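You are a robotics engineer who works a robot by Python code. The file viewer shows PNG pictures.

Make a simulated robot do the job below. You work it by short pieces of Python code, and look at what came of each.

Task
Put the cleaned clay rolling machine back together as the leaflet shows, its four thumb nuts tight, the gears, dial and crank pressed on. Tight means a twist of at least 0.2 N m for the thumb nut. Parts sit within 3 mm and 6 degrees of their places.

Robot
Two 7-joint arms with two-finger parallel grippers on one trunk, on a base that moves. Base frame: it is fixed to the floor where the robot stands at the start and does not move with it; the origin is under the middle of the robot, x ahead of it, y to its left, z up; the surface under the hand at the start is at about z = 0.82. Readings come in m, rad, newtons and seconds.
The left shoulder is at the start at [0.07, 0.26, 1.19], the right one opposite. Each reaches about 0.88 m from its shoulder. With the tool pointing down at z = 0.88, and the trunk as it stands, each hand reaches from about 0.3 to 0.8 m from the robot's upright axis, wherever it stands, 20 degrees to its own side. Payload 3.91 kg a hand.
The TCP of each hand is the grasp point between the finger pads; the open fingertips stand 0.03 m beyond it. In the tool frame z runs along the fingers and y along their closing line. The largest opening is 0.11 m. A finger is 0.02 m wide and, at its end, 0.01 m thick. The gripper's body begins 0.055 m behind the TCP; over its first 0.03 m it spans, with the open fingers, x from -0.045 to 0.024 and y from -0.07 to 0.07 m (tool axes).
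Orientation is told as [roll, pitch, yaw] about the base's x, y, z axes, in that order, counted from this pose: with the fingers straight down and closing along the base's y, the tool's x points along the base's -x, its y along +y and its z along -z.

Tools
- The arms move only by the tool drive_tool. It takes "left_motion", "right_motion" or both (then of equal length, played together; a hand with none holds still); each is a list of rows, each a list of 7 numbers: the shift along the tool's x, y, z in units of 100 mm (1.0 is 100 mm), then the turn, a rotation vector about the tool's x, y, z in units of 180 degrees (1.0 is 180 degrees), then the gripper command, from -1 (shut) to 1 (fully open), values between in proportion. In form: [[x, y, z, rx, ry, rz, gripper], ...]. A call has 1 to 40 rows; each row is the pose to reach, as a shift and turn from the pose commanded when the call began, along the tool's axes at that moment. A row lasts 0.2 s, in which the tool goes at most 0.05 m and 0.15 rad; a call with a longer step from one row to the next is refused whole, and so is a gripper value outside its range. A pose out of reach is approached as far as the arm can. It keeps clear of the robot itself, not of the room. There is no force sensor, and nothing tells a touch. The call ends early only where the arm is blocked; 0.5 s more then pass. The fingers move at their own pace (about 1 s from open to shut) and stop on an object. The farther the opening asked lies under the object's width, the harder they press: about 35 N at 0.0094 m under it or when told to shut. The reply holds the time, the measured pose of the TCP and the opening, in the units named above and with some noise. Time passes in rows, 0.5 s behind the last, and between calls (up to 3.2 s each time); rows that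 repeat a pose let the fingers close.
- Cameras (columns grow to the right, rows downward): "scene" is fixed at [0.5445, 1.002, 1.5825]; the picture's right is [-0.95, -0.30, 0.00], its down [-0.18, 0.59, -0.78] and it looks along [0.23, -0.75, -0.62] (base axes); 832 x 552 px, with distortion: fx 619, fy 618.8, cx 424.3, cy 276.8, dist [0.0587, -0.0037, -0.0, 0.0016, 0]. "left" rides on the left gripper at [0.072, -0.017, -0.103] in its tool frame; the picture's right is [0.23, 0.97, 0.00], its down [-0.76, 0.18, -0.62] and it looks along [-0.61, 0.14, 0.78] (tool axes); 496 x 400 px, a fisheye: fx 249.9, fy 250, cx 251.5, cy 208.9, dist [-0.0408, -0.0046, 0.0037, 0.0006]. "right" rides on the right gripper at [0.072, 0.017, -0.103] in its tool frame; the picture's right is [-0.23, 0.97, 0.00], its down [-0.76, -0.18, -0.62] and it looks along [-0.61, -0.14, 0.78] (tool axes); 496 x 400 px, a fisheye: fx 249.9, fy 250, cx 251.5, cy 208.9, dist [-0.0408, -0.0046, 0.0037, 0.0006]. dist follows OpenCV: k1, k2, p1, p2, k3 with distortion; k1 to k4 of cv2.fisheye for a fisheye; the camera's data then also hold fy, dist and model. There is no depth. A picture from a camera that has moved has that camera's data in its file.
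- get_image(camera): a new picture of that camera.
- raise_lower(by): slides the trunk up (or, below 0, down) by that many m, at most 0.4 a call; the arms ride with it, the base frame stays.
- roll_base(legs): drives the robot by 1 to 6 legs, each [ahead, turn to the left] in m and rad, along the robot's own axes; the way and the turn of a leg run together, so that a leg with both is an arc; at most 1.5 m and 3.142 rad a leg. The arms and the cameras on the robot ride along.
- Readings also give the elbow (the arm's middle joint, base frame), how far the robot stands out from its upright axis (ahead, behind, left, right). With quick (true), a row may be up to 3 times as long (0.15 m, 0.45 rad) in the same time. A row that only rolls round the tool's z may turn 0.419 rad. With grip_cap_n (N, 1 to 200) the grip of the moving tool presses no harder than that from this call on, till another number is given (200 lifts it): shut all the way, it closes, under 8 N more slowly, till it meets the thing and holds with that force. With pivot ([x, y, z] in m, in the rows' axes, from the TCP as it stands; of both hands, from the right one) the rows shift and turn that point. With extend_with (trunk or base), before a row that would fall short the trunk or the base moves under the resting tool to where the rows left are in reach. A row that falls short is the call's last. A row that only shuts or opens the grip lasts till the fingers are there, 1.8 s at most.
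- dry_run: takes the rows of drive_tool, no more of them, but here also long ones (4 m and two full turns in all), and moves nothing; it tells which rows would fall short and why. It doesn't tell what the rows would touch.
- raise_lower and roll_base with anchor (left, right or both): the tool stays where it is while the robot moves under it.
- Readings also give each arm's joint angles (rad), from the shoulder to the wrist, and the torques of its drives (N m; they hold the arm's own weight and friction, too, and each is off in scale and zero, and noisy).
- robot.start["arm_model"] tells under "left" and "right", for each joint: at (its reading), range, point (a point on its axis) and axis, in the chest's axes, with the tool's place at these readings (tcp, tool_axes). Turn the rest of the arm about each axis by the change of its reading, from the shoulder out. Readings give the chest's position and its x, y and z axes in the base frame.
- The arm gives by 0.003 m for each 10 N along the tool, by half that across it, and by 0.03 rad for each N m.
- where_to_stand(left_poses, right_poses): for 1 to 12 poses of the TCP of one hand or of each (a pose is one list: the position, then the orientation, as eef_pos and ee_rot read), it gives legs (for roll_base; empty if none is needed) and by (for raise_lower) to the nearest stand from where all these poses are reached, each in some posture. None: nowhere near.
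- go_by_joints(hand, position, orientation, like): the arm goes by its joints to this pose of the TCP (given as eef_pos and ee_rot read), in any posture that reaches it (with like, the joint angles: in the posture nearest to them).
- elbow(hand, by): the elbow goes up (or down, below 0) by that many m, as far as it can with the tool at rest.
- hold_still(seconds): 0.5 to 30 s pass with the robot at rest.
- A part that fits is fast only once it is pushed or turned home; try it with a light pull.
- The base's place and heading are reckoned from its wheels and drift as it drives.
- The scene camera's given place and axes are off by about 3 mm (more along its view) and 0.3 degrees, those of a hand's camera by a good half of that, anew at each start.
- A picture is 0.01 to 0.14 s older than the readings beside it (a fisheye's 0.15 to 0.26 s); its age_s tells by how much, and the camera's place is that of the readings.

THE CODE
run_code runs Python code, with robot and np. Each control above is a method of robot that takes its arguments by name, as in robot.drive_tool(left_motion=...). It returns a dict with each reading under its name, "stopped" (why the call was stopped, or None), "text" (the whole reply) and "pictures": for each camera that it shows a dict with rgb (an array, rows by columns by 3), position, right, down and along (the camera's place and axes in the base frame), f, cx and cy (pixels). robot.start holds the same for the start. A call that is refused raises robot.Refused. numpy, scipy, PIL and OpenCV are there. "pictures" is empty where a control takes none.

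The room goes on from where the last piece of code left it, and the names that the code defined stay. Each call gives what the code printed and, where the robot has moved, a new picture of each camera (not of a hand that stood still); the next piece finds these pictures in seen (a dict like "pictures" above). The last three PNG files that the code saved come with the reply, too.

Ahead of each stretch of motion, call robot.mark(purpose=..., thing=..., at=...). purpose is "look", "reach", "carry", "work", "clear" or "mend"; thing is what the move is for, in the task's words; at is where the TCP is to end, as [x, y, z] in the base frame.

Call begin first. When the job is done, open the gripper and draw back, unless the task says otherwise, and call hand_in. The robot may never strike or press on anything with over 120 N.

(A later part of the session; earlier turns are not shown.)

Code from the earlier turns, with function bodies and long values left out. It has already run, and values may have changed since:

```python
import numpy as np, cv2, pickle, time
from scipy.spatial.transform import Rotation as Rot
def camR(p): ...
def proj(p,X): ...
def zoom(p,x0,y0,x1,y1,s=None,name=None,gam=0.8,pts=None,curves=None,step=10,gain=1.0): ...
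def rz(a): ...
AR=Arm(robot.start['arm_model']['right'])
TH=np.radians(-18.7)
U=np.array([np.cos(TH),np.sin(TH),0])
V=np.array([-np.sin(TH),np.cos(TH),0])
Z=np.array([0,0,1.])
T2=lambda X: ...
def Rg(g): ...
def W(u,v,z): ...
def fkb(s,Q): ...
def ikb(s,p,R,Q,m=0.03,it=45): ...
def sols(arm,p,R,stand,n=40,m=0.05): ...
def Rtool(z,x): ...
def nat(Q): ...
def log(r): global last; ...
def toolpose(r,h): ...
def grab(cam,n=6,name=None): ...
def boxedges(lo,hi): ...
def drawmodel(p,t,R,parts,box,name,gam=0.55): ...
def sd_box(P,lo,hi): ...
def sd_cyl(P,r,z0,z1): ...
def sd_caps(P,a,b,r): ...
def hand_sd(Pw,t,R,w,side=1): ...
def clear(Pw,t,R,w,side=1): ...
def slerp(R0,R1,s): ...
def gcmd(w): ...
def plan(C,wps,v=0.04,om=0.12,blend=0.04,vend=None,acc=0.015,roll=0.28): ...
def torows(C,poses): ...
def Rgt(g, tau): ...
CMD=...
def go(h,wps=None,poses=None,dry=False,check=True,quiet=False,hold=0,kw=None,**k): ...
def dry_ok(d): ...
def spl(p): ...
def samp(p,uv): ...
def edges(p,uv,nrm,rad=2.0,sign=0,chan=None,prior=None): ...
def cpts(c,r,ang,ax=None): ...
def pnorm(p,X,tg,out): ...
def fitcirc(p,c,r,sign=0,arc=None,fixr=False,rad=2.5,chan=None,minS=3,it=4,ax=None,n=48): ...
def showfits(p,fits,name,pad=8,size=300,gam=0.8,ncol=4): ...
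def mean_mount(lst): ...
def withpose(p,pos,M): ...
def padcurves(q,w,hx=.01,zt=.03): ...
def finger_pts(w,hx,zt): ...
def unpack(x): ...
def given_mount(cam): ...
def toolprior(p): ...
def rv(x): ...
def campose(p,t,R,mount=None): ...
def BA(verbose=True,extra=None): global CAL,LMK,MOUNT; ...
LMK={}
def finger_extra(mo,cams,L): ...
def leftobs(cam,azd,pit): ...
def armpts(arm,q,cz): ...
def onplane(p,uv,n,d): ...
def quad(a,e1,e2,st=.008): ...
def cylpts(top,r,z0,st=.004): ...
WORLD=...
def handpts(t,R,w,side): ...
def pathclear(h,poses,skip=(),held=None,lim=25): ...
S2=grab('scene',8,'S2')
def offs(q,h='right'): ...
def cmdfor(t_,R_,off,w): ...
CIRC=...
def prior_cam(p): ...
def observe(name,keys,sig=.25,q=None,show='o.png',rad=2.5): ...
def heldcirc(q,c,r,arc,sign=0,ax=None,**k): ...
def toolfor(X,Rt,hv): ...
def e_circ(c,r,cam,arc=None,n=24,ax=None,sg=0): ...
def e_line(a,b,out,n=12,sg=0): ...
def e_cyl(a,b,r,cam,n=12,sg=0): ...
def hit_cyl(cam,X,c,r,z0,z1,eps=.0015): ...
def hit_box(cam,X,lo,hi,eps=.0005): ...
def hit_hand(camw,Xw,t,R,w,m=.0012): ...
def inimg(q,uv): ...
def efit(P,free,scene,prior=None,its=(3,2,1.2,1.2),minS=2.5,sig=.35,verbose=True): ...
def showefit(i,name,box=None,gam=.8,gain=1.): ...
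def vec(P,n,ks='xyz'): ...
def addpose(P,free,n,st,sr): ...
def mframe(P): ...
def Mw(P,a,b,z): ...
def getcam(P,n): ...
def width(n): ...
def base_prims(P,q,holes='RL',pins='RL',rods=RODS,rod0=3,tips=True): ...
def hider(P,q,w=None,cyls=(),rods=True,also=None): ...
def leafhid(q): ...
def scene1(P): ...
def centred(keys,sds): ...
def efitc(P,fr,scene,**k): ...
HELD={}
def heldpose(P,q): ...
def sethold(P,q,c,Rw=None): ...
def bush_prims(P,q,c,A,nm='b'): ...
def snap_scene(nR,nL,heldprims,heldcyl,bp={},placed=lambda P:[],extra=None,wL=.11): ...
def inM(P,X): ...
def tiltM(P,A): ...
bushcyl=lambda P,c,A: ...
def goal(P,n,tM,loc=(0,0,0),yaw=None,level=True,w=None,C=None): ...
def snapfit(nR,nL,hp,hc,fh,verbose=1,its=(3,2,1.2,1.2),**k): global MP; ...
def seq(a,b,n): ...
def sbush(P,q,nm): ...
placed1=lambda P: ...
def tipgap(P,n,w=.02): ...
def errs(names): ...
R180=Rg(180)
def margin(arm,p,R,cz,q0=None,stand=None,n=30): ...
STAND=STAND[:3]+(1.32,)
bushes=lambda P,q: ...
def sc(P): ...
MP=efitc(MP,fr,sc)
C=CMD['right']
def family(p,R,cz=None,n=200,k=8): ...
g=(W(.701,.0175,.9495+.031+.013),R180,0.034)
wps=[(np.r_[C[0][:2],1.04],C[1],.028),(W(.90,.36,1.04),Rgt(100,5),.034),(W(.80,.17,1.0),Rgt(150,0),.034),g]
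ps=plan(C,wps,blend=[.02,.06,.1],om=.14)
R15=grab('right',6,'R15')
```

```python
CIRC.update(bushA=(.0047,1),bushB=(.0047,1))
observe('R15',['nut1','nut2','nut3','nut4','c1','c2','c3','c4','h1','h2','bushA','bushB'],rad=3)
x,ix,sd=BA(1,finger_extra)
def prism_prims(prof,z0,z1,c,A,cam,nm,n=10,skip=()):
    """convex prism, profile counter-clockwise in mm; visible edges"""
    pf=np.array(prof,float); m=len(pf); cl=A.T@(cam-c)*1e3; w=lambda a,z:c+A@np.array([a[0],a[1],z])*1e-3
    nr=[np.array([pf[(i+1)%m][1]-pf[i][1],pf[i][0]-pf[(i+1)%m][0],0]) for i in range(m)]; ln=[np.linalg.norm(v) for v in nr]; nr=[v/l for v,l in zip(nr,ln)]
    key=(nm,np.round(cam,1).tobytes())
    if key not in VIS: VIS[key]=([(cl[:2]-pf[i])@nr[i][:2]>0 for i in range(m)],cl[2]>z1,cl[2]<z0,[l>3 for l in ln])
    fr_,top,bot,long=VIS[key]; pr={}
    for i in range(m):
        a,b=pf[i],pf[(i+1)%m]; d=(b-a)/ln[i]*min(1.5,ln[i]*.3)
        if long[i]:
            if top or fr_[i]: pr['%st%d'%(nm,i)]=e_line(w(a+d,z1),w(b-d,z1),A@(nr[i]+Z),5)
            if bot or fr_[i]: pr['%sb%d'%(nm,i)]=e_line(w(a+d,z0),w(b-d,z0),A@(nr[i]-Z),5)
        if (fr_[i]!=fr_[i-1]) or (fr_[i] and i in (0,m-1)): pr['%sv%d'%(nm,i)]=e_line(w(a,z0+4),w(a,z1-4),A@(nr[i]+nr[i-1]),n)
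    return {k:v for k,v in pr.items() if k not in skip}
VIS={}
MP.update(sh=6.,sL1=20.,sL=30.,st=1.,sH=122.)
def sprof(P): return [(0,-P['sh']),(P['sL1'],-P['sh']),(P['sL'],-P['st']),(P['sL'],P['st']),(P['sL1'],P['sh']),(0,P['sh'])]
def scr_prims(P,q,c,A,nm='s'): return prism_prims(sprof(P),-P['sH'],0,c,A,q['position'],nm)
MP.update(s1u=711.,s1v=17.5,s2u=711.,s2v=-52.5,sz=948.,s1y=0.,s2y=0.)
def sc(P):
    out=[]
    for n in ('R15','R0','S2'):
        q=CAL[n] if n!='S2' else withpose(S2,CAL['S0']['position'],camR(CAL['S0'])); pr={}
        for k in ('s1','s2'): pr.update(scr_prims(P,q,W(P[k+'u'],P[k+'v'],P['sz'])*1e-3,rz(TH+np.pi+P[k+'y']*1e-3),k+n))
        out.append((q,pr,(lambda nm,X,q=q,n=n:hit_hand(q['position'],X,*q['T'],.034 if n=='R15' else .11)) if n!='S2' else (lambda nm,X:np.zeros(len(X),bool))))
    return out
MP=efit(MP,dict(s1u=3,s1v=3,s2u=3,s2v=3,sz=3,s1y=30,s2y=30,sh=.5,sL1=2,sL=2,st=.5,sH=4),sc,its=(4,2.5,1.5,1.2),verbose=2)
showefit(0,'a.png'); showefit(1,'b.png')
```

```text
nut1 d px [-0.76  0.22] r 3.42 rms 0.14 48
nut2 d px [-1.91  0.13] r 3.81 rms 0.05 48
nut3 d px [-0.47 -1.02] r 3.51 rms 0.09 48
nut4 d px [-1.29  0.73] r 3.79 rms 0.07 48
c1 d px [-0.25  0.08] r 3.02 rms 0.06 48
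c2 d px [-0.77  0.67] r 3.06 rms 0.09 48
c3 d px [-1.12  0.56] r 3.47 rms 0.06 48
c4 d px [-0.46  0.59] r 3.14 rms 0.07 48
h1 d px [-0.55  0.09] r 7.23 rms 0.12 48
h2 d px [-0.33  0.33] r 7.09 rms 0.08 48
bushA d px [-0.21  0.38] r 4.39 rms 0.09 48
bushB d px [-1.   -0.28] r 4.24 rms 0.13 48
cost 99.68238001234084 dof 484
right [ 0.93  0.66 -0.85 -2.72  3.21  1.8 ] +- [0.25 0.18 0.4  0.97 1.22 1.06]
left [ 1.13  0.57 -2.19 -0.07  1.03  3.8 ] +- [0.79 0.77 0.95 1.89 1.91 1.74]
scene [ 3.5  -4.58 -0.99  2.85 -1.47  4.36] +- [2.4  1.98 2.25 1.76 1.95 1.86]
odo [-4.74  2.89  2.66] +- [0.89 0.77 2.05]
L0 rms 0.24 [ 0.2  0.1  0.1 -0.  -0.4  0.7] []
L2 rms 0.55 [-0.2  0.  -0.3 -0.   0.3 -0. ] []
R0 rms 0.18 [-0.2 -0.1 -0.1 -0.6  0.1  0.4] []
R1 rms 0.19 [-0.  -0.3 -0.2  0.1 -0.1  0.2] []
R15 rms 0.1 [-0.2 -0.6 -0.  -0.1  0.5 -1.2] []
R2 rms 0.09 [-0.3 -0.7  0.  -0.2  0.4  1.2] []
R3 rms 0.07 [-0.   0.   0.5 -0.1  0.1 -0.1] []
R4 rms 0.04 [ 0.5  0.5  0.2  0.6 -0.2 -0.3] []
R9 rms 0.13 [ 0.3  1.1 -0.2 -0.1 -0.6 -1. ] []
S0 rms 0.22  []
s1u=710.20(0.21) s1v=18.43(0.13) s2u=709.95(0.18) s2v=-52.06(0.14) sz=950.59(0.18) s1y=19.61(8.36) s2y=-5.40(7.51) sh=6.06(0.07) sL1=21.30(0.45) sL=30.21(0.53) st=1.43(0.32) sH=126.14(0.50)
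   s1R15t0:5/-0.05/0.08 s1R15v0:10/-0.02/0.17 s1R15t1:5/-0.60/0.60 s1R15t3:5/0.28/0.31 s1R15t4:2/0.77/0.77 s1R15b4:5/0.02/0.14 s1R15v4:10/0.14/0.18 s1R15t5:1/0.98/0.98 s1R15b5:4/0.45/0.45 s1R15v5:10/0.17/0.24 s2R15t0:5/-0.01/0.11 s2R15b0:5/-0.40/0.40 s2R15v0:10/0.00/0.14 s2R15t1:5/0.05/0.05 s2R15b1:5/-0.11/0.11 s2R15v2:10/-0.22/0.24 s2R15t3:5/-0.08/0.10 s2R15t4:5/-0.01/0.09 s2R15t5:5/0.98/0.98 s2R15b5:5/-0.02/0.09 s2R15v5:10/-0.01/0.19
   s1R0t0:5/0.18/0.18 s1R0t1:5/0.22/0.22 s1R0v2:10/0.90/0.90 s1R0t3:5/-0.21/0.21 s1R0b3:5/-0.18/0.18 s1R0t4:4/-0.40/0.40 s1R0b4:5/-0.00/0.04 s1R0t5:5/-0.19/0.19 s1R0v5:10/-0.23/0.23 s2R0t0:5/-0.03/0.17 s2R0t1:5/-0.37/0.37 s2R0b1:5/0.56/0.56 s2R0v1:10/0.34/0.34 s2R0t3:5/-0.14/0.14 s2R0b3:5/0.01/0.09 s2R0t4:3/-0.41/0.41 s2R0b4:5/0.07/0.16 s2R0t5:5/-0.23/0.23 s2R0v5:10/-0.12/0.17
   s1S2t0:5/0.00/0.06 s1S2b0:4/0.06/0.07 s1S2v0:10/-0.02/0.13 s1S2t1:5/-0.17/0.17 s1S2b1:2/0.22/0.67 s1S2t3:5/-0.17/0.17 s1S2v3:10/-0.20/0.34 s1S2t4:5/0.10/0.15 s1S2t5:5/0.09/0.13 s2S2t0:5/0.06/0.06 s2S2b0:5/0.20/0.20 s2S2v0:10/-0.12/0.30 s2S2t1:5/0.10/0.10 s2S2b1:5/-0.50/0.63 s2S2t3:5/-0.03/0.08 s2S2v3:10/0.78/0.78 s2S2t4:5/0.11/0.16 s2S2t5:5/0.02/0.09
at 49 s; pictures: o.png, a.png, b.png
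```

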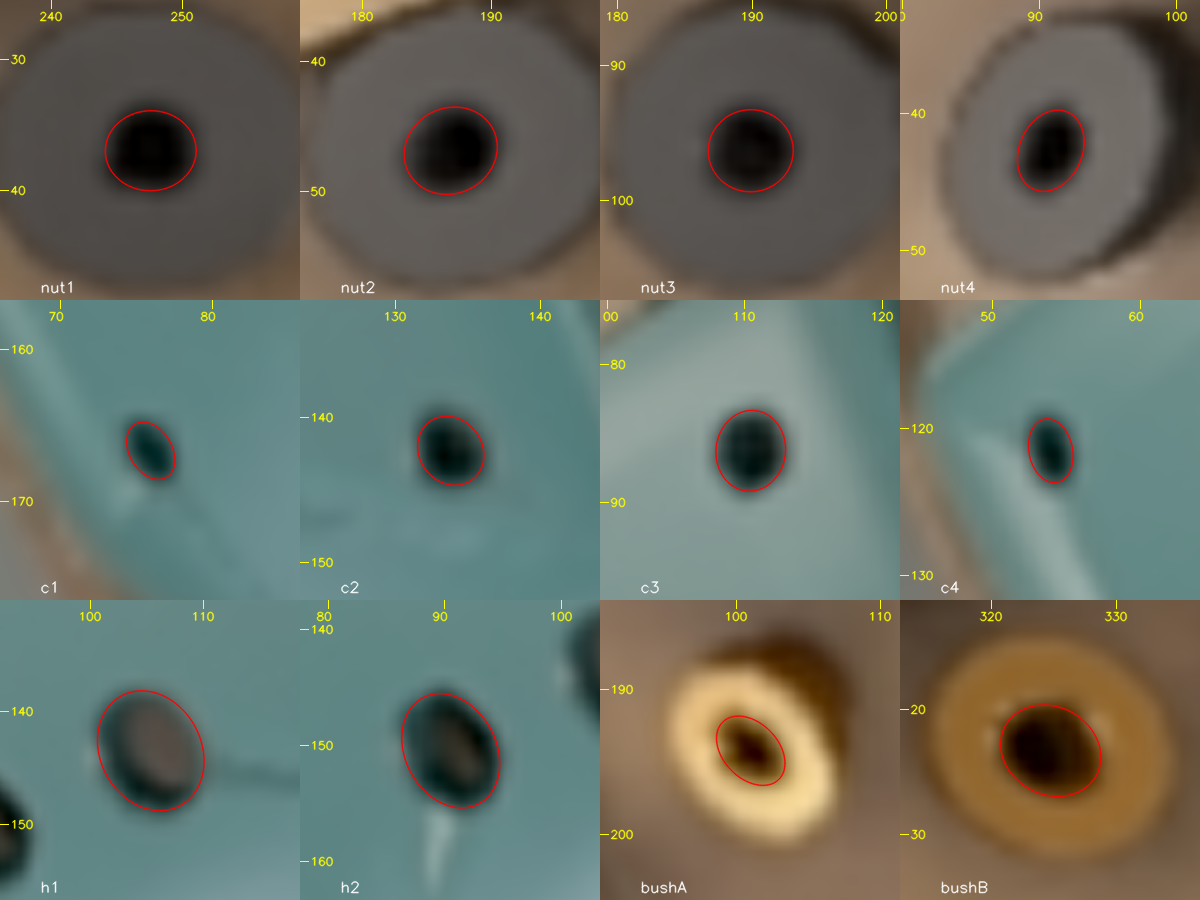

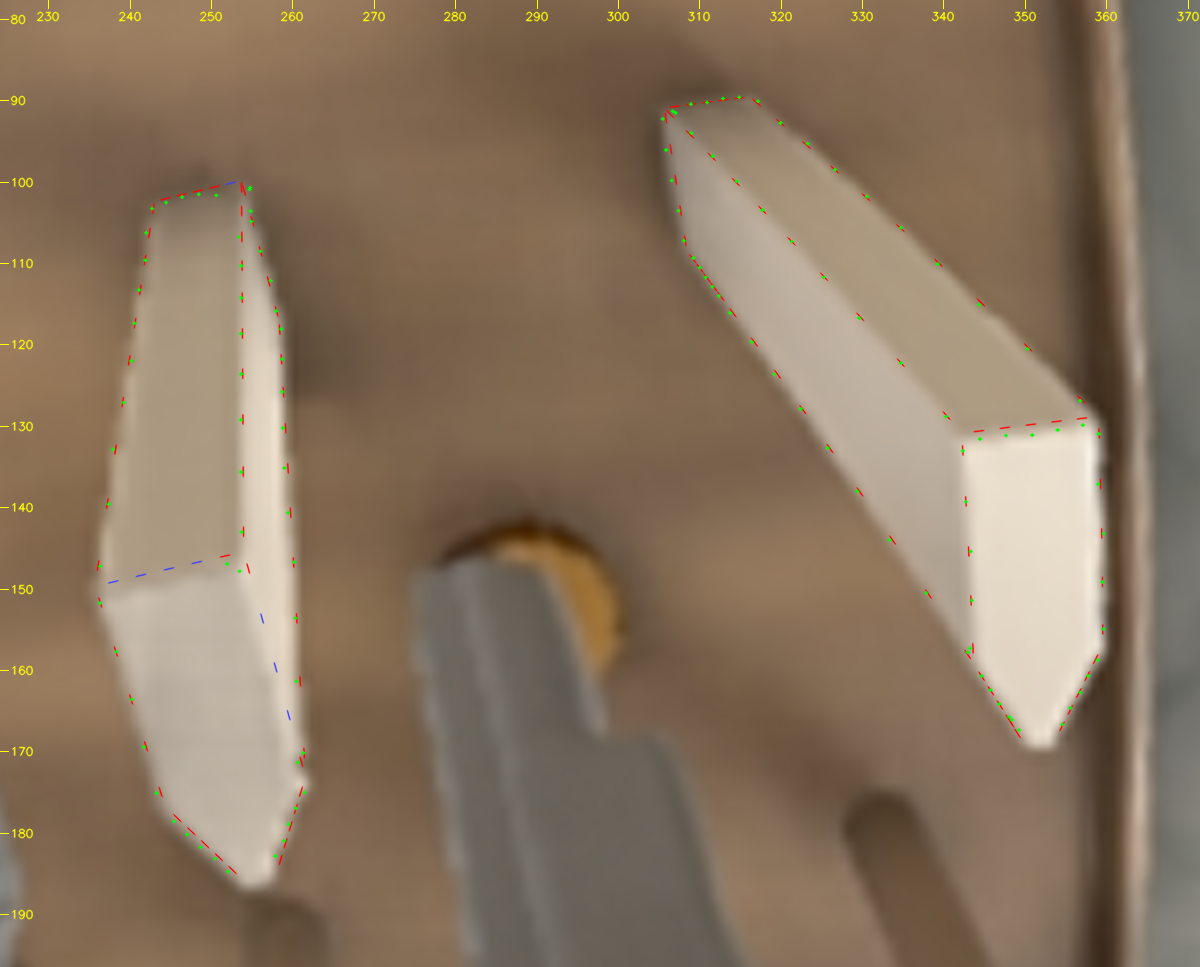

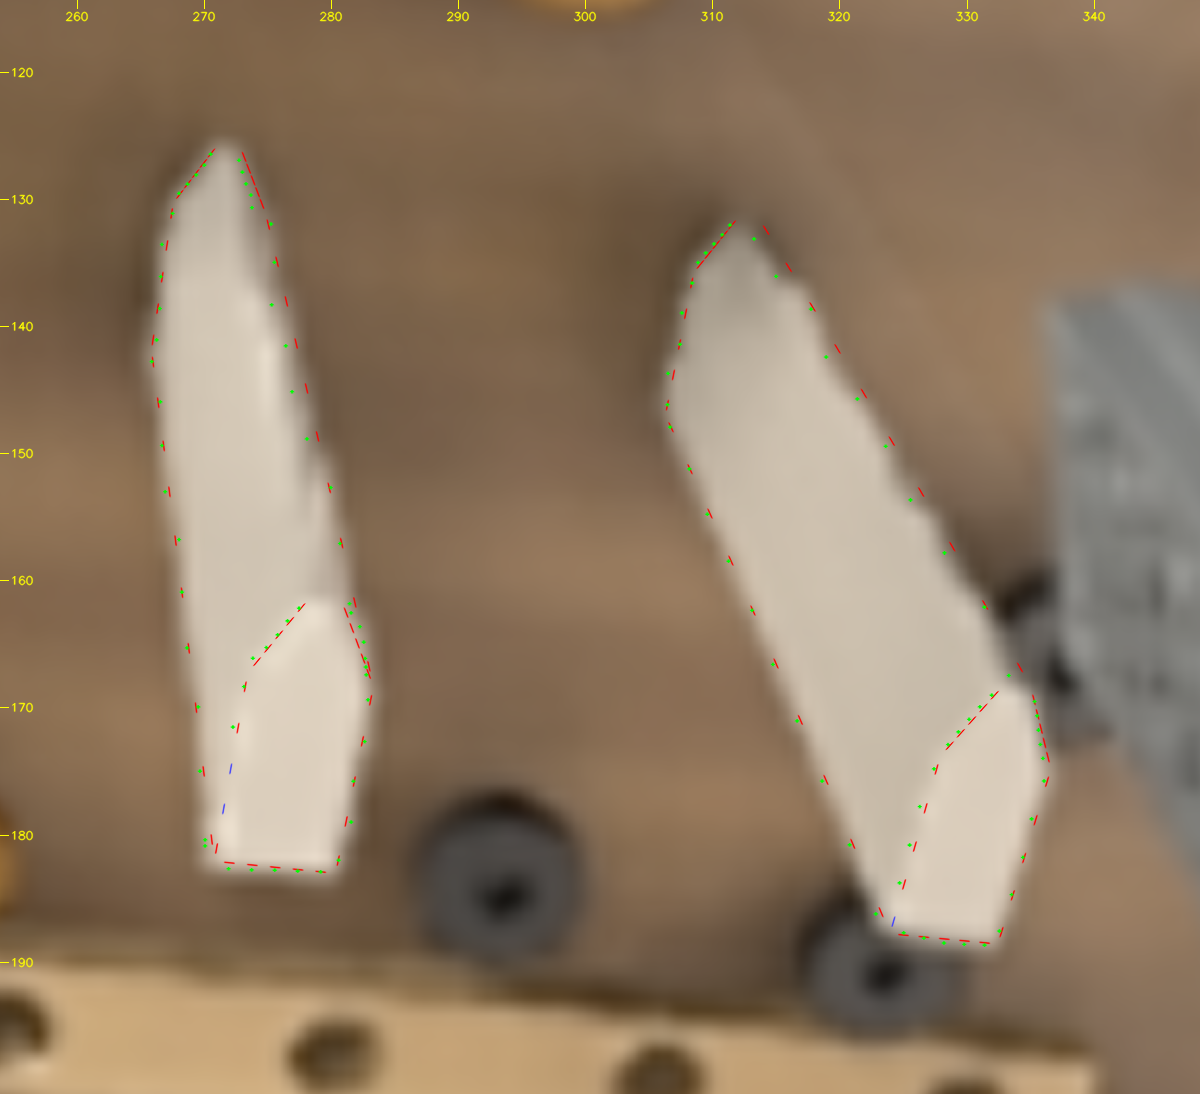

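```python
q=CAL['R15']; off=offs(q); print(off[0],Rot.from_matrix(off[1]).as_rotvec())
Rs=rz(0.008)@R180
g=cmdfor(W(.6995,.0184,.951-.020+.031),Rs,(off[0],np.eye(3)),0.022)
g=(g[0],off[1].T@Rs,g[2])
ps=plan(CMD['right'],[g],v=.015,acc=.007); print(pathclear('right',ps,skip=('table',)))
r=go('right',poses=ps+[(g[0],g[1],0.0)],kw=dict(grip_cap_n=22))
R16=grab('right',6,'R16'); zoom(R16,190,80,320,230,name='a.png')
```

```text
[ 0.0003 -0.0006 -0.0011] [ 0.0036 -0.0022 -0.0022]
{'scr1': (4.5, 'finger', 3)}
t 51.9 rows 5 stopped None TCP uvz [0.6985 0.0183 0.9612] err mm uvz [-0.5 -0.5 -1.9] rot mrad [ 1.1  3.  -4.5] w 0.0113 q [1.672, 1.7, -2.009, 1.588, -1.241, -0.023, -1.248] tq [4.86, -2.34, 7.15, 0.53, -0.15, 0.3, -0.02] chest 1.3216
at 52 s; pictures: scene, right, a.png
```

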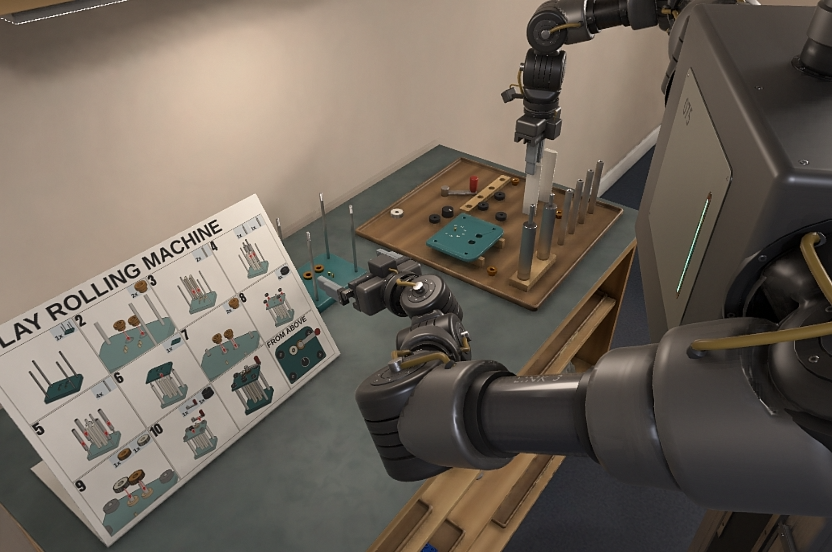

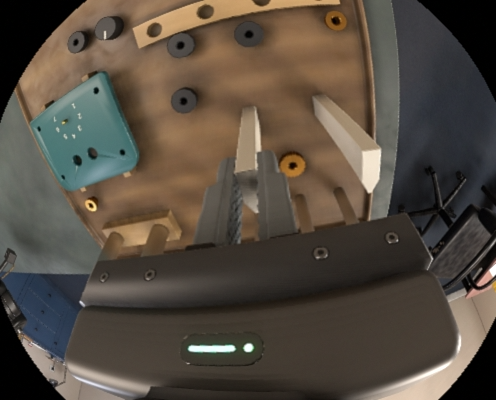

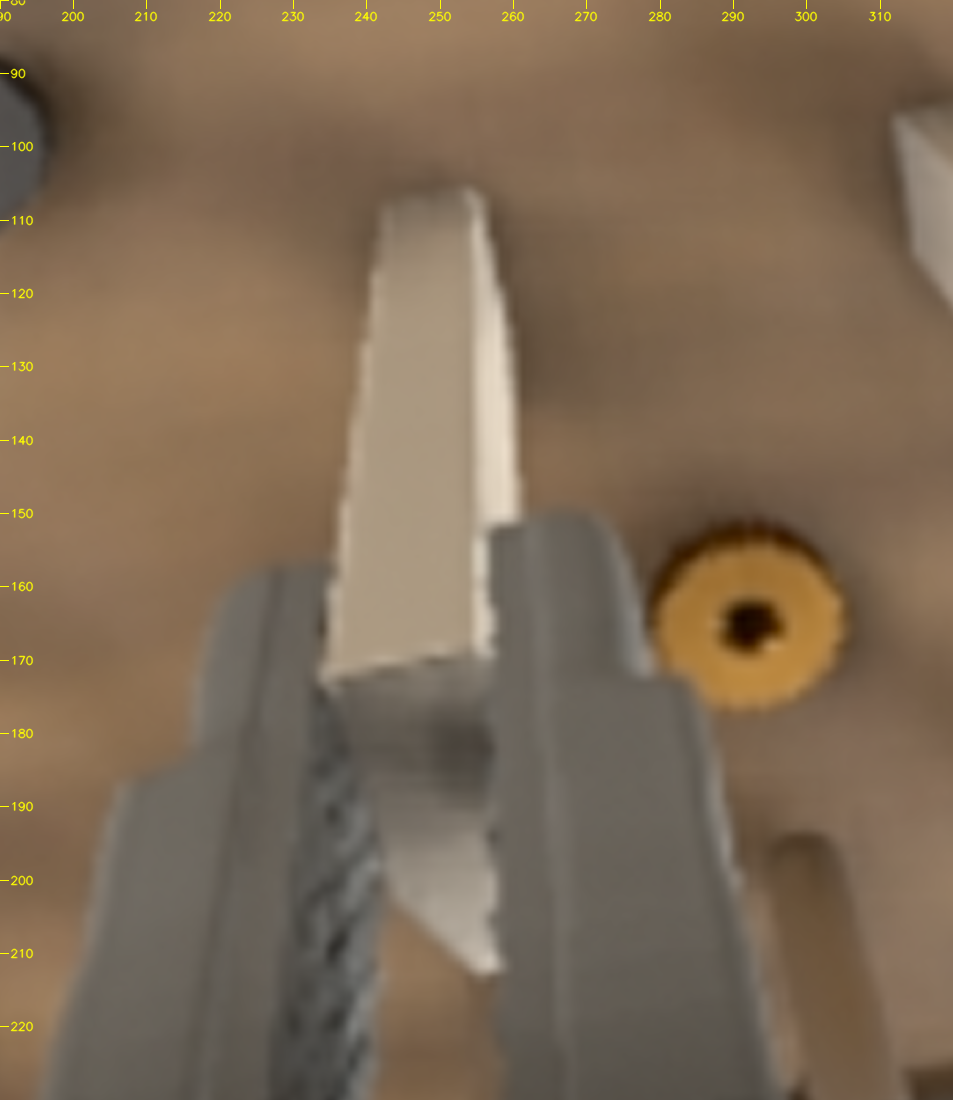

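```python
CIRC['gearB']=(.004,1)
observe('R16',['nut1','nut2','nut3','nut4','c1','c2','c3','c4','h1','h2','bushA','bushB','gearB'],rad=3,show=None)
x,ix,sd=BA(1,finger_extra)
for k in ('c1','c2','c3','c4','h1','h2','nut1','nut2','nut3','nut4','gearB','gearW','bushA','bushB','sp1','sp2','sp3','sp4','rollL tip','rollL sh','rollS tip','rollS sh'): print(k,np.round(T2(LMK[k])*1e3,1))
def sc(P):
    out=[]
    for n,w in (('R15',.034),('R16',.0113)):
        q=CAL[n]; pr={}
        for k in ('s1','s2'):
            kk=k if (k,n)!=('s1','R16') else 's3'
            pr.update(scr_prims(P,q,W(P[kk+'u'],P[kk+'v'],P['sz'])*1e-3,rz(TH+np.pi+P[kk+'y']*1e-3)@rv(vec(P,'s3r') if kk=='s3' else np.zeros(3)),k+n))
        out.append((q,pr,(lambda nm,X,q=q,w=w:hit_hand(q['position'],X,*q['T'],w,.0004))))
    return out
MP.update(s3u=MP['s1u'],s3v=MP['s1v'],s3y=10.,s3rx=0.,s3ry=0.,s3rz=0.)
MP=efit(MP,dict(s1u=3,s1v=3,s2u=3,s2v=3,s3u=2,s3v=2,s3y=20,s3rx=6,s3ry=3,sz=3,s1y=30,s2y=30,sh=.1,sL1=2,sL=2,st=.5,sH=4),sc,its=(2.5,1.5,1.2),verbose=2)
showefit(1,'a.png')
```

```text
nut1 d px [0.47 0.87] r 3.53 rms 0.16 48
nut2 d px [0.77 0.43] r 3.61 rms 0.14 48
nut3 d px [0.52 0.4 ] r 3.63 rms 0.1 48
nut4 d px [0.5  0.22] r 3.74 rms 0.07 48
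c1 d px [ 0.69 -0.29] r 3.06 rms 0.1 48
c2 d px [0.54 0.15] r 3.16 rms 0.06 48
c3 d px [0.78 0.21] r 3.38 rms 0.06 48
c4 d px [0.81 0.09] r 3.15 rms 0.07 48
h1 d px [ 0.82 -0.06] r 7.25 rms 0.16 48
h2 d px [ 0.93 -0.05] r 7.15 rms 0.07 48
bushA d px [ 0.74 -0.18] r 4.25 rms 0.1 48
bushB d px [0.12 0.85] r 4.2 rms 0.15 48
gearB d px [ 0.39 -0.26] r 4.49 rms 0.14 48
cost 105.81163693321929 dof 510
right [ 0.91  0.87 -1.   -3.34  3.4   1.6 ] +- [0.24 0.17 0.39 0.88 1.15 0.99]
left [ 1.12  0.6  -2.24 -0.07  1.21  3.75] +- [0.79 0.77 0.94 1.88 1.9  1.74]
scene [ 3.48 -4.26 -0.9   2.86 -1.11  4.5 ] +- [2.39 1.92 2.24 1.73 1.88 1.84]
odo [-5.02  2.93  2.55] +- [0.86 0.73 1.94]
L0 rms 0.25 [ 0.2  0.2  0.1 -0.  -0.5  0.6] []
L2 rms 0.56 [-0.2  0.  -0.3 -0.   0.3 -0. ] []
R0 rms 0.18 [-0.2 -0.1 -0.1 -0.5  0.   0.4] []
R1 rms 0.19 [-0.1 -0.2 -0.2  0.4 -0.1  0.1] []
R15 rms 0.1 [-0.4 -0.5 -0.3 -0.4  0.7 -1.5] []
R16 rms 0.07 [ 0.4 -0.   0.5  0.6 -0.3  0. ] []
R2 rms 0.1 [-0.4 -0.8 -0.  -0.2  0.4  1.3] []
R3 rms 0.07 [-0.1 -0.   0.4 -0.1  0.1 -0.1] []
R4 rms 0.04 [ 0.5  0.5  0.2  0.6 -0.2 -0.3] []
R9 rms 0.13 [ 0.2  1.  -0.2 -0.2 -0.7 -0.8] []
S0 rms 0.22  []
c1 [708.1 262.1 851.3]
c2 [708.4 154.1 851.6]
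c3 [782.2 154.2 851.7]
c4 [782.1 262.1 851.2]
h1 [720.3 194.1 851. ]
h2 [720.3 222.1 850.9]
nut1 [782.    1.9 835.9]
nut2 [789.5  62.9 836.3]
nut3 [734.8  76.4 835.9]
nut4 [848.2 170.3 836.4]
gearB [637.8 -13.3 832. ]
gearW [933.7 197.2 832.1]
bushA [648.4 259.  836.6]
bushB [785.5 -78.  836.1]
sp1 [586.6 -67.  951.2]
sp2 [586.4 -17.1 951.6]
sp3 [586.2  33.  951.6]
sp4 [585.8  82.8 951.8]
rollL tip [ 585.7  248.  1001. ]
rollL sh [585.1 248.  959.3]
rollS tip [585.5 168.1 984.8]
rollS sh [585.7 167.8 959.3]
s1u=709.02(0.44) s1v=18.80(0.18) s2u=709.23(0.46) s2v=-52.18(0.37) s3u=709.23(0.53) s3v=19.58(0.27) s3y=19.04(9.65) s3rx=4.39(2.56) s3ry=-0.72(2.33) sz=950.85(0.91) s1y=25.46(8.39) s2y=-18.05(6.68) sh=6.06(0.06) sL1=20.68(0.40) sL=29.47(0.88) st=1.36(0.45) sH=128.43(1.13)
   s1R15t0:5/0.54/0.54 s1R15v0:10/-0.08/0.15 s1R15t1:5/0.03/0.04 s1R15t3:5/0.17/0.17 s1R15t4:5/0.73/0.73 s1R15b4:5/-0.15/0.15 s1R15v4:10/-0.01/0.18 s1R15t5:5/0.48/0.48 s1R15b5:4/0.01/0.06 s1R15v5:10/0.01/0.05 s2R15t0:5/-0.18/0.18 s2R15b0:5/-0.21/0.21 s2R15v0:10/0.18/0.18 s2R15t1:5/0.12/0.12 s2R15b1:5/0.01/0.13 s2R15v2:10/-0.16/0.19 s2R15t3:5/-0.14/0.14 s2R15t4:5/0.02/0.10 s2R15t5:5/0.14/0.18 s2R15b5:5/0.01/0.14 s2R15v5:10/-0.26/0.26
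   s1R16v0:8/-0.23/0.24 s1R16t1:5/0.02/0.04 s1R16b4:5/-0.51/0.51 s1R16v4:5/-0.04/0.18 s1R16t5:5/-0.02/0.21 s1R16b5:5/0.30/0.30 s1R16v5:8/0.03/0.11 s2R16t0:5/-0.08/0.18 s2R16b0:5/-0.04/0.04 s2R16v0:10/0.02/0.08 s2R16t1:5/0.04/0.09 s2R16b1:5/-0.09/0.10 s2R16v2:10/-0.00/0.07 s2R16t3:5/0.04/0.08 s2R16t4:5/0.45/0.45 s2R16t5:5/0.61/0.61 s2R16b5:5/0.07/0.12 s2R16v5:10/-0.13/0.14
at 52 s; pictures: a.png
```

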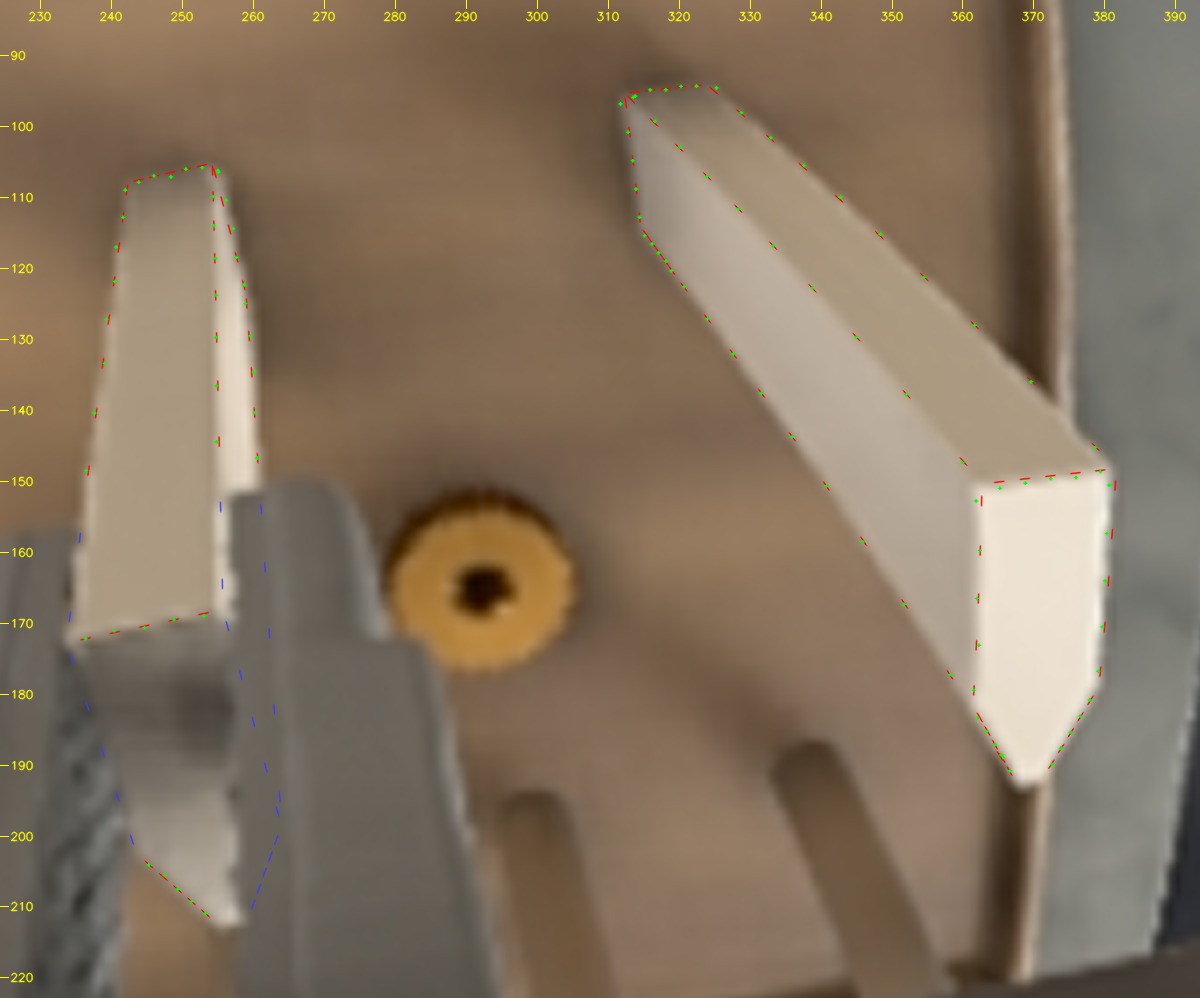

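```python
def transfer(qa,qb,c,A):
    T=camR(qb).T@camR(qa); return qb['position']+T@(c-qa['position']),T@A
addpose(MP,{},'R16',1,1); q=getcam(MP,'R16')
c,A=transfer(CAL['R16'],q,W(MP['s3u'],MP['s3v'],MP['sz'])*1e-3,rz(TH+np.pi+MP['s3y']*1e-3)@rv(vec(MP,'s3r')))
sethold(MP,q,c,A); print(vec(MP,'h_')*1e3,HELD['R'])
MP.update(sH=127.5,sL=29.8,sL1=21.)
def toolat(X,Rh,loc=(0,0,0),w=0.,off=np.zeros(3)):
    """tool pose for the held part's point loc at X with the part's axes Rh"""
    Rt=Rh@(HELD['R']@rv(vec(MP,'h_r'))).T; return (X-Rh@np.array(loc)*1e-3-Rt@vec(MP,'h_')-off,Rt,w)
del WORLD['scr1']
C=CMD['right']; foot=(11,0,-127.5); Rm=mframe(MP)[1]
qL=getcam(MP,'L14')
for pos in [(.815,.43,.985),(.80,.42,.985),(.82,.46,.985)]:
    X=W(*pos); print(pos,proj(qL,X),np.linalg.norm(X-qL['position']),hit_hand(qL['position'],np.array([X+V*d for d in (-.02,0,.02)]),*qL['T'],.11,.003))
look=toolat(W(.815,.465,.985),Rm@rz(np.radians(70)),foot)
hc=(vec(MP,'h_')+HELD['R']@[.014,0,-.014],vec(MP,'h_')+HELD['R']@[.014,0,-.115],.017)
wps=[(C[0]+Z*.04,C[1],0.),(W(.80,.15,1.005),Rg(150),0.),(W(.82,.33,1.10),Rg(100),0.),look]
ps=plan(C,wps,blend=[.025,.08,.06],om=.14,v=.035); print(len(ps),pathclear('right',ps,held=hc,skip=('table',),lim=40)); go('right',poses=ps,dry=True)
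print(proj(qL,W(.815,.465,.985)))
```

```text
[ 9.1361 -0.6598 10.1901] [[-0.9999  0.0141 -0.0034]
 [ 0.0141  0.9999 -0.0039]
 [ 0.0034 -0.0039 -1.    ]]
(0.815, 0.43, 0.985) [153.2305 188.3374] 0.22449451761687195 [ True False False]
(0.8, 0.42, 0.985) [134.8442 190.6898] 0.21779746561750335 [ True  True False]
(0.82, 0.46, 0.985) [185.2463 195.4386] 0.21644001786623662 [False False False]
18 {'plate': (16.7, 'held', 5), 'NR': (24.4, 'held', 15)}
18 rows: every row is in reach
[188.0702 198.9195]
at 52 s; pictures: scene
```

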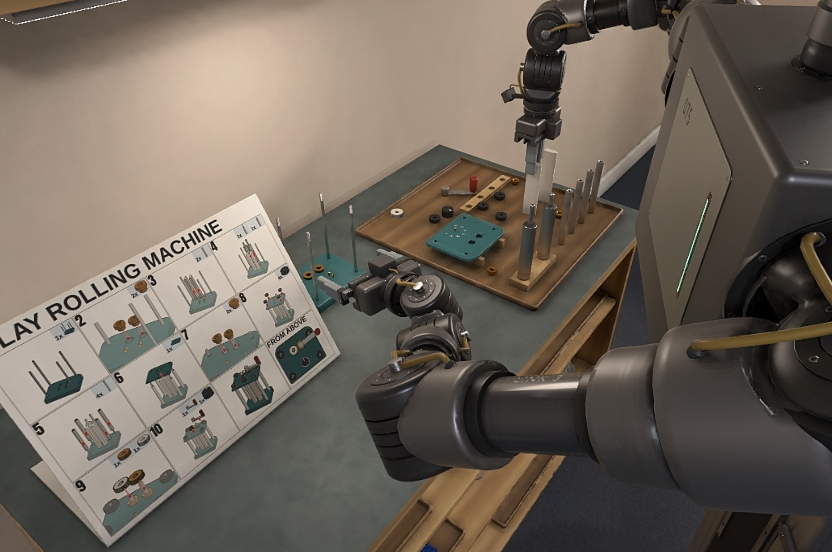

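```python
look=toolat(W(.815,.47,.998),Rm@rz(np.radians(70)),foot)
wps=[(C[0]+Z*.045,C[1],0.),(W(.80,.15,1.015),Rg(150),0.),(W(.82,.33,1.11),Rg(100),0.),look]
ps=plan(C,wps,blend=[.025,.08,.06],om=.14,v=.035); print(len(ps),pathclear('right',ps,held=hc,skip=('table',),lim=40))
robot.mark(purpose='carry',thing='first scraper to the left pair of pins',at=[float(x) for x in Mw(MP,-8,14,138)])
r=go('right',poses=ps,hold=2)
R17=grab('right',6,'R17'); L17=grab('left',16,'L17')
zoom(L17,160,175,230,235,name='a.png',gam=1)
```

```text
18 {'plate': (25.4, 'held', 5), 'NR': (26.2, 'held', 15)}
t 56.0 rows 20 stopped None TCP uvz [0.8138 0.4665 1.1337] err mm uvz [-0.  -1.9 -2. ] rot mrad [-0.1  1.   4.1] w 0.0113 q [2.047, 0.641, -2.145, 1.637, -1.269, 0.353, 1.758] tq [21.5, -3.56, 7.04, -1.73, -0.23, 0.12, -0.08] chest 1.3191
at 56 s; pictures: scene, right, a.png
```

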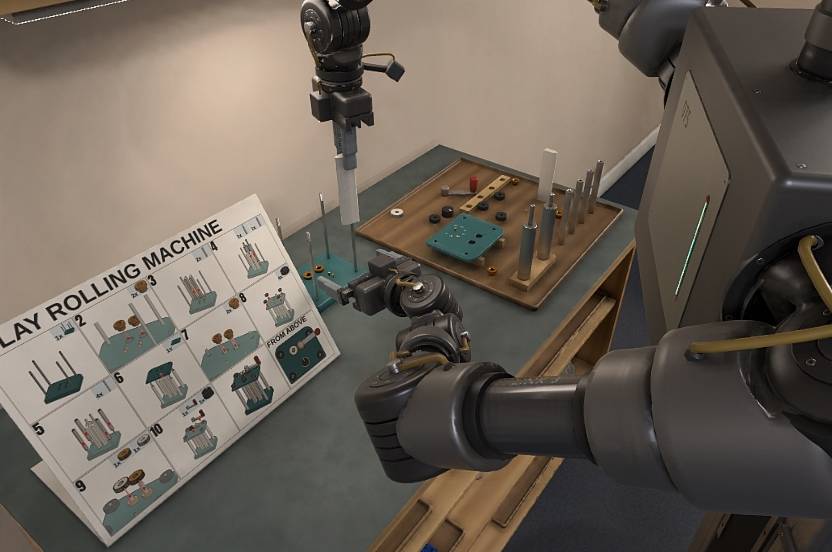

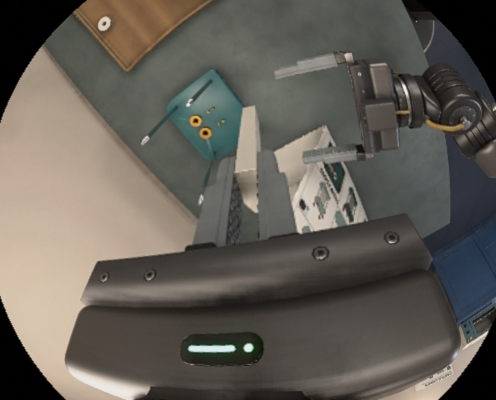

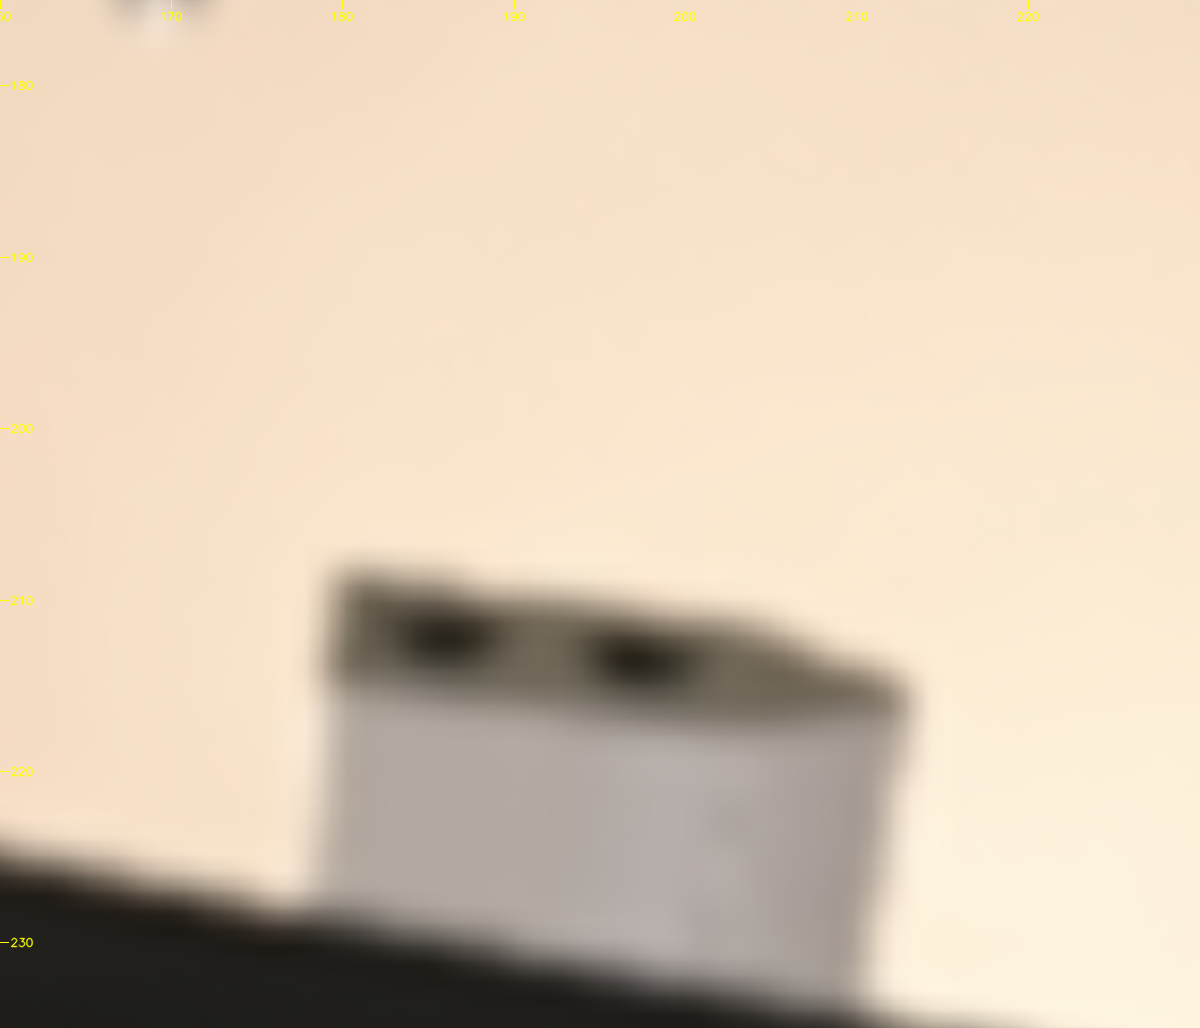

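```python
MP.update(sp1=6.,sp2=16.,spy=0.,spr=2.6)
def scr_prims2(P,q,c,A):
    pr=scr_prims(P,q,c,A,'s'+q['cam'])
    if q['cam']=='left' and c[2]-P['sH']*1e-3>q['position'][2]+.05:
        for j in '12': pr['sho'+j]=e_circ(c+A@np.array([P['sp'+j],P['spy'],-P['sH']])*1e-3,P['spr']*1e-3,q['position'],[60,120,240,300],24,A,sg=1)
    return pr
def scrcyl(P,c,A): return [(c+A[:,0]*d*1e-3,.0085,c[2]-P['sH']*1e-3,c[2]) for d in (5,14,23)]
placed2=lambda P:[('b%dtopb%dfl'%(i,i),Mw(P,24.8,b,0),.011,P['mz']*1e-3,P['mz']*1e-3+.006) for i,b in ((1,-14),(2,14))]
VIS.clear()
c,A=snapfit('R17','L17',scr_prims2,scrcyl,dict(h_x=1,h_y=.5,h_z=1,h_rx=4,h_ry=6,h_rz=10,sH=1,sp1=1,sp2=1,spr=.5,sL=.5,sL1=.5),bp=dict(holes=''),placed=placed2,extra=bushes,verbose=2)
showefit(1,'a.png',(165,190,225,235)); showefit(0,'b.png',(130,50,300,230))
```

```text
h_x=9.13(0.36) h_y=-0.60(0.22) h_z=9.90(0.57) h_rx=-0.42(2.40) h_ry=-0.12(3.23) h_rz=-2.29(7.45) sH=126.99(0.71) sp1=6.02(0.36) sp2=15.93(0.35) spr=2.45(0.18) sL=29.63(0.36) sL1=20.85(0.44) R17.x=0.75(0.46) R17.rx=0.23(1.18) R17.y=1.03(0.31) R17.ry=-0.86(1.42) R17.z=0.71(0.56) R17.rz=-1.25(1.39) L17.x=-0.22(0.36) L17.rx=-0.45(1.25) L17.y=-0.31(0.24) L17.ry=0.46(1.47) L17.z=-0.37(0.28) L17.rz=-0.38(1.48)
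   rodNR:28/0.09/0.09 thrNR:7/0.54/0.54 footNR:3/0.02/0.11 rodFR:28/0.13/0.14 thrFR:8/0.08/0.08 footFR:3/0.02/0.05 rodFL:16/0.03/0.35 footFL:3/-0.17/0.23 pinfR1:4/-0.43/0.43 pinsR1:6/-0.43/0.43 pintR1:4/-0.07/0.07 pinfR2:4/-0.18/0.18 pinsR2:6/-0.38/0.38 pintR2:4/-0.02/0.12 pinfL1:4/0.74/0.74 pinsL1:6/-0.39/0.39 pintL1:4/0.02/0.11 pinfL2:4/1.01/1.01 pinsL2:6/-0.48/0.48 pintL2:4/-0.10/0.12 eN:9/0.04/0.06 eF:14/0.11/0.11 eR:14/-0.32/0.32 eL:3/0.30/0.30 srightv0:8/-0.12/0.15 srightt1:4/0.06/0.06 srightb4:5/0.05/0.10 srightv4:4/0.24/0.24 srightt5:4/0.03/0.10 srightb5:5/-0.75/0.75 srightv5:8/-0.22/0.25 b1top:15/0.19/0.19 b1fl:15/0.88/0.88 b2top:15/0.00/0.10 b2fl:15/0.85/0.85
   rodNR:25/-0.13/0.20 footNR:3/0.02/0.07 rodNL:28/-0.06/0.23 tipNL:3/-0.48/0.48 footNL:3/-0.05/0.05 rodFR:23/-0.17/0.17 tipFR:3/0.23/0.23 footFR:3/0.04/0.10 pinfR1:2/0.04/0.14 pinsR1:2/0.35/0.88 pintR1:1/-0.43/0.43 pinfR2:4/0.04/0.14 pinsR2:6/-0.11/0.19 pintR2:2/-0.66/0.66 pinfL1:2/-0.21/0.29 pinsL1:3/0.82/0.82 pinfL2:4/-0.01/0.10 pinsL2:6/-0.24/0.24 eN:14/-0.08/0.09 eR:10/0.11/0.11 sleftb0:5/0.17/0.17 sleftb1:5/0.02/0.06 sleftb3:5/-0.13/0.19 sleftv3:1/0.10/0.10 sleftb4:4/-0.05/0.11 sleftb5:5/0.28/0.28 sho1:6/0.04/0.14 sho2:6/0.02/0.12 b1top:14/-0.21/0.25 b1fl:9/-0.22/0.25 b2top:9/0.56/0.77 b2fl:11/-0.04/0.40
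held at [-87.56 -16.89 287.12] tilt [-0.2 -0.7]
at 56 s; pictures: a.png, b.png
```

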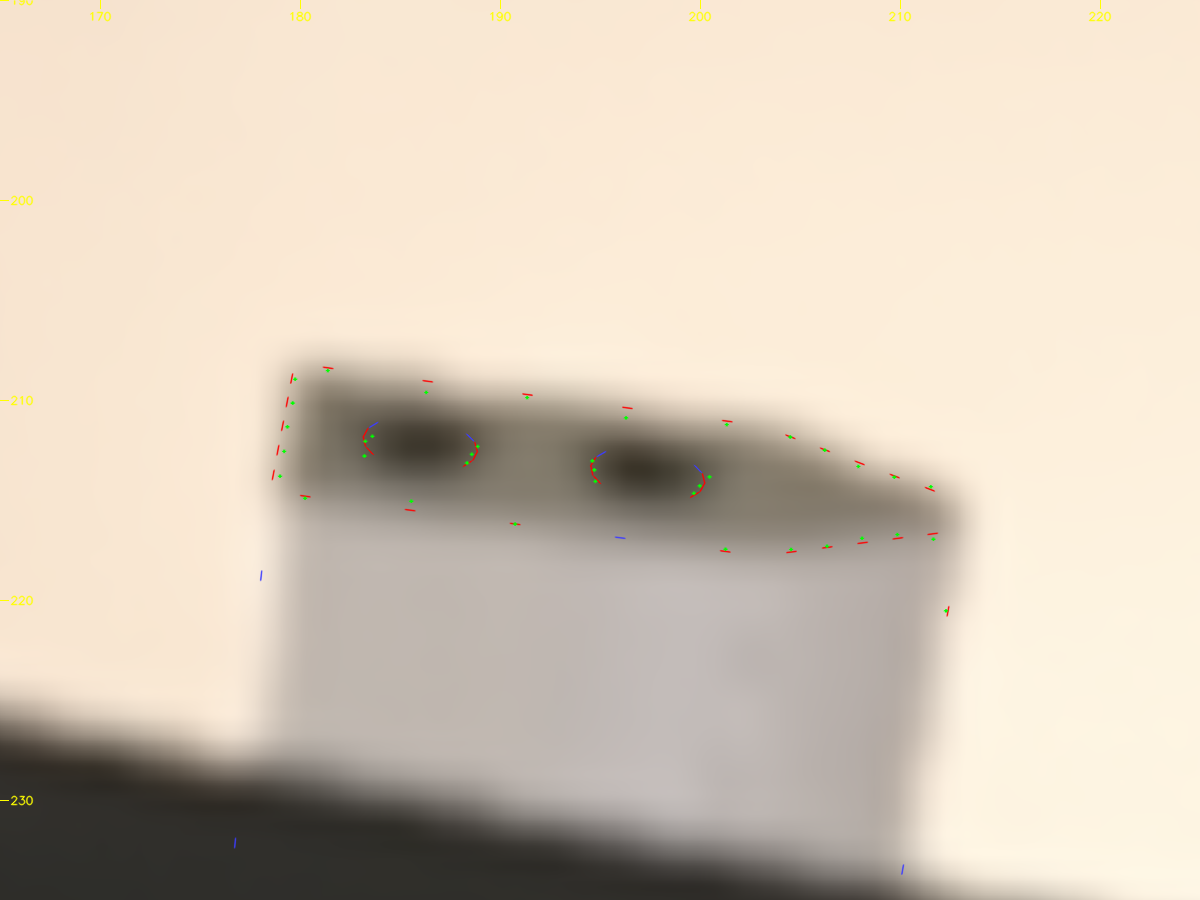

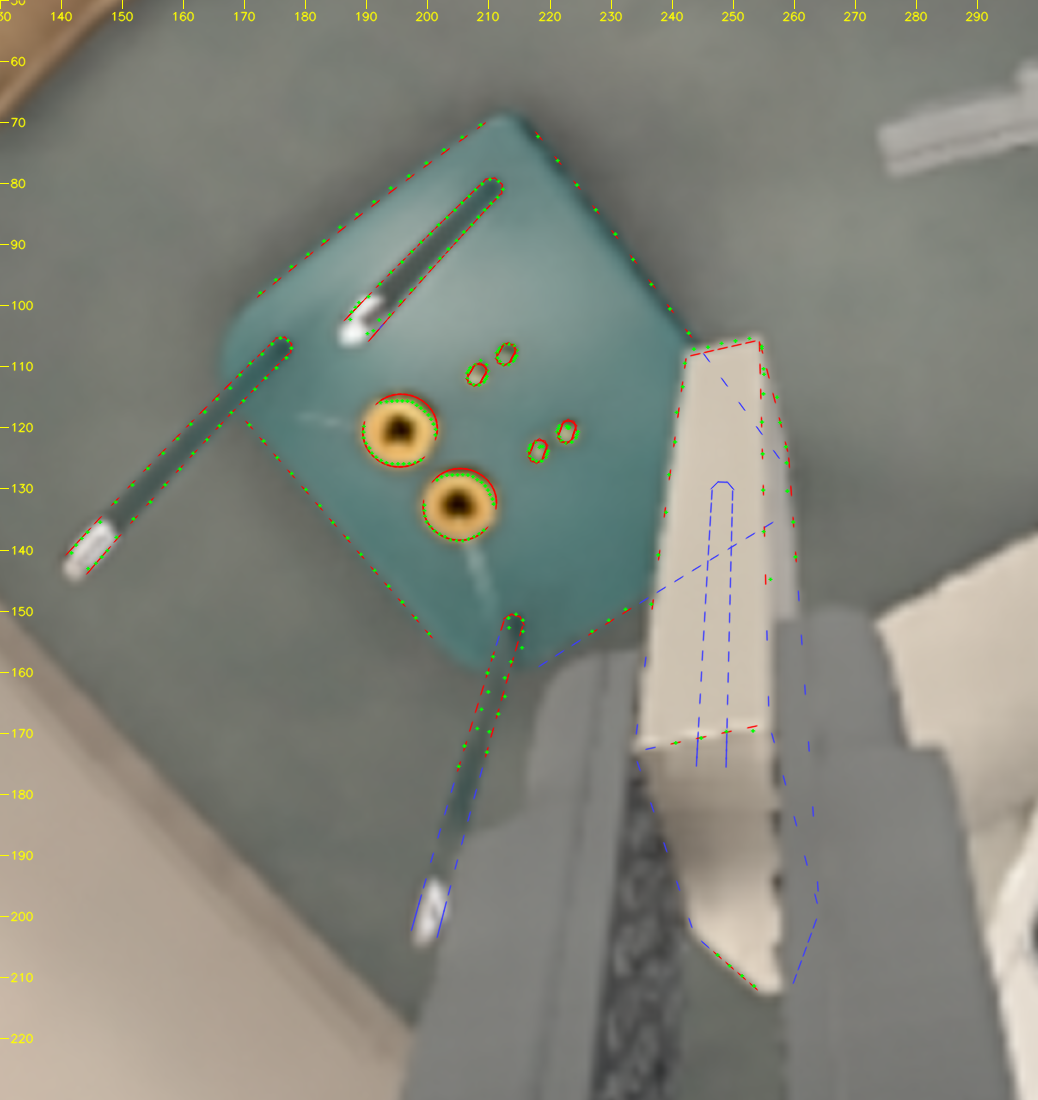

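```python
MP.update(sH=127.,sL=29.8); foot=(11,0,-127.)
OFFM=W(0,-.0005,.0002)
C=CMD['right']; g=toolat(Mw(MP,-8,14,13),Rm,foot,off=OFFM); gu=(g[0]+Z*.008,g[1],0.)
wps=[(g[0]+Z*.11-U*.008,slerp(C[1],g[1],.85),0.),(g[0]+Z*.05,g[1],0.),gu]
ps=plan(C,wps,blend=[.05,.02],om=.14,v=.035,vend=.006)+seq(gu,g,2); print(len(ps),pathclear('right',ps,held=hc,skip=('table',),lim=40))
r=go('right',poses=ps,hold=2)
R18=grab('right',6,'R18'); L18=grab('left',8,'L18'); VIS.clear()
FH=dict(h_x=.4,h_y=.3,h_z=.5,h_rx=2.5,h_ry=3,h_rz=7)
c,A=snapfit('R18','L18',scr_prims2,scrcyl,FH,bp=dict(holes=''),placed=placed2,extra=bushes,verbose=2)
def rep(c,A,loc): 
    Am=Rm.T@A; print('point',np.round(inM(MP,c+A@np.array(loc)*1e-3),2),'yaw mrad',round(np.arctan2(Am[1,0],Am[0,0])*1e3,1))
rep(c,A,foot); errs(['R18'])
showefit(1,'a.png',(225,30,305,110)); showefit(0,'b.png',(150,30,350,230))
```

```text
15 {'NL': (23.7, 'held', 7), 'FL': (37.7, 'held', 11)}
t 59.4 rows 17 stopped stopped in row 9 (right hand): the arm was blocked; the commanded pose is now the measured one TCP uvz [0.853  0.4905 1.0987] err mm uvz [-36.6   0.  111.4] rot mrad [  7.5  -5.6 366.6] w 0.0113 q [1.885, 0.562, -2.056, 1.368, -1.306, 0.316, 2.457] tq [23.89, -2.02, 6.86, -1.76, -0.26, 0.03, -0.01] chest 1.3171
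Traceback (most recent call last):
  File "code63", line 7, in <module>
    r=go('right',poses=ps,hold=2)
  File "code19", line 21, in go
    if r['stopped']: raise RuntimeError('stopped: '+str(r['stopped']))
                     ^^^^^^^^^^^^^^^^^^^^^^^^^^^^^^^^^^^^^^^^^^^^^^^^^
RuntimeError: stopped: stopped in row 9 (right hand): the arm was blocked; the commanded pose is now the measured one
at 59 s; pictures: scene, right
```

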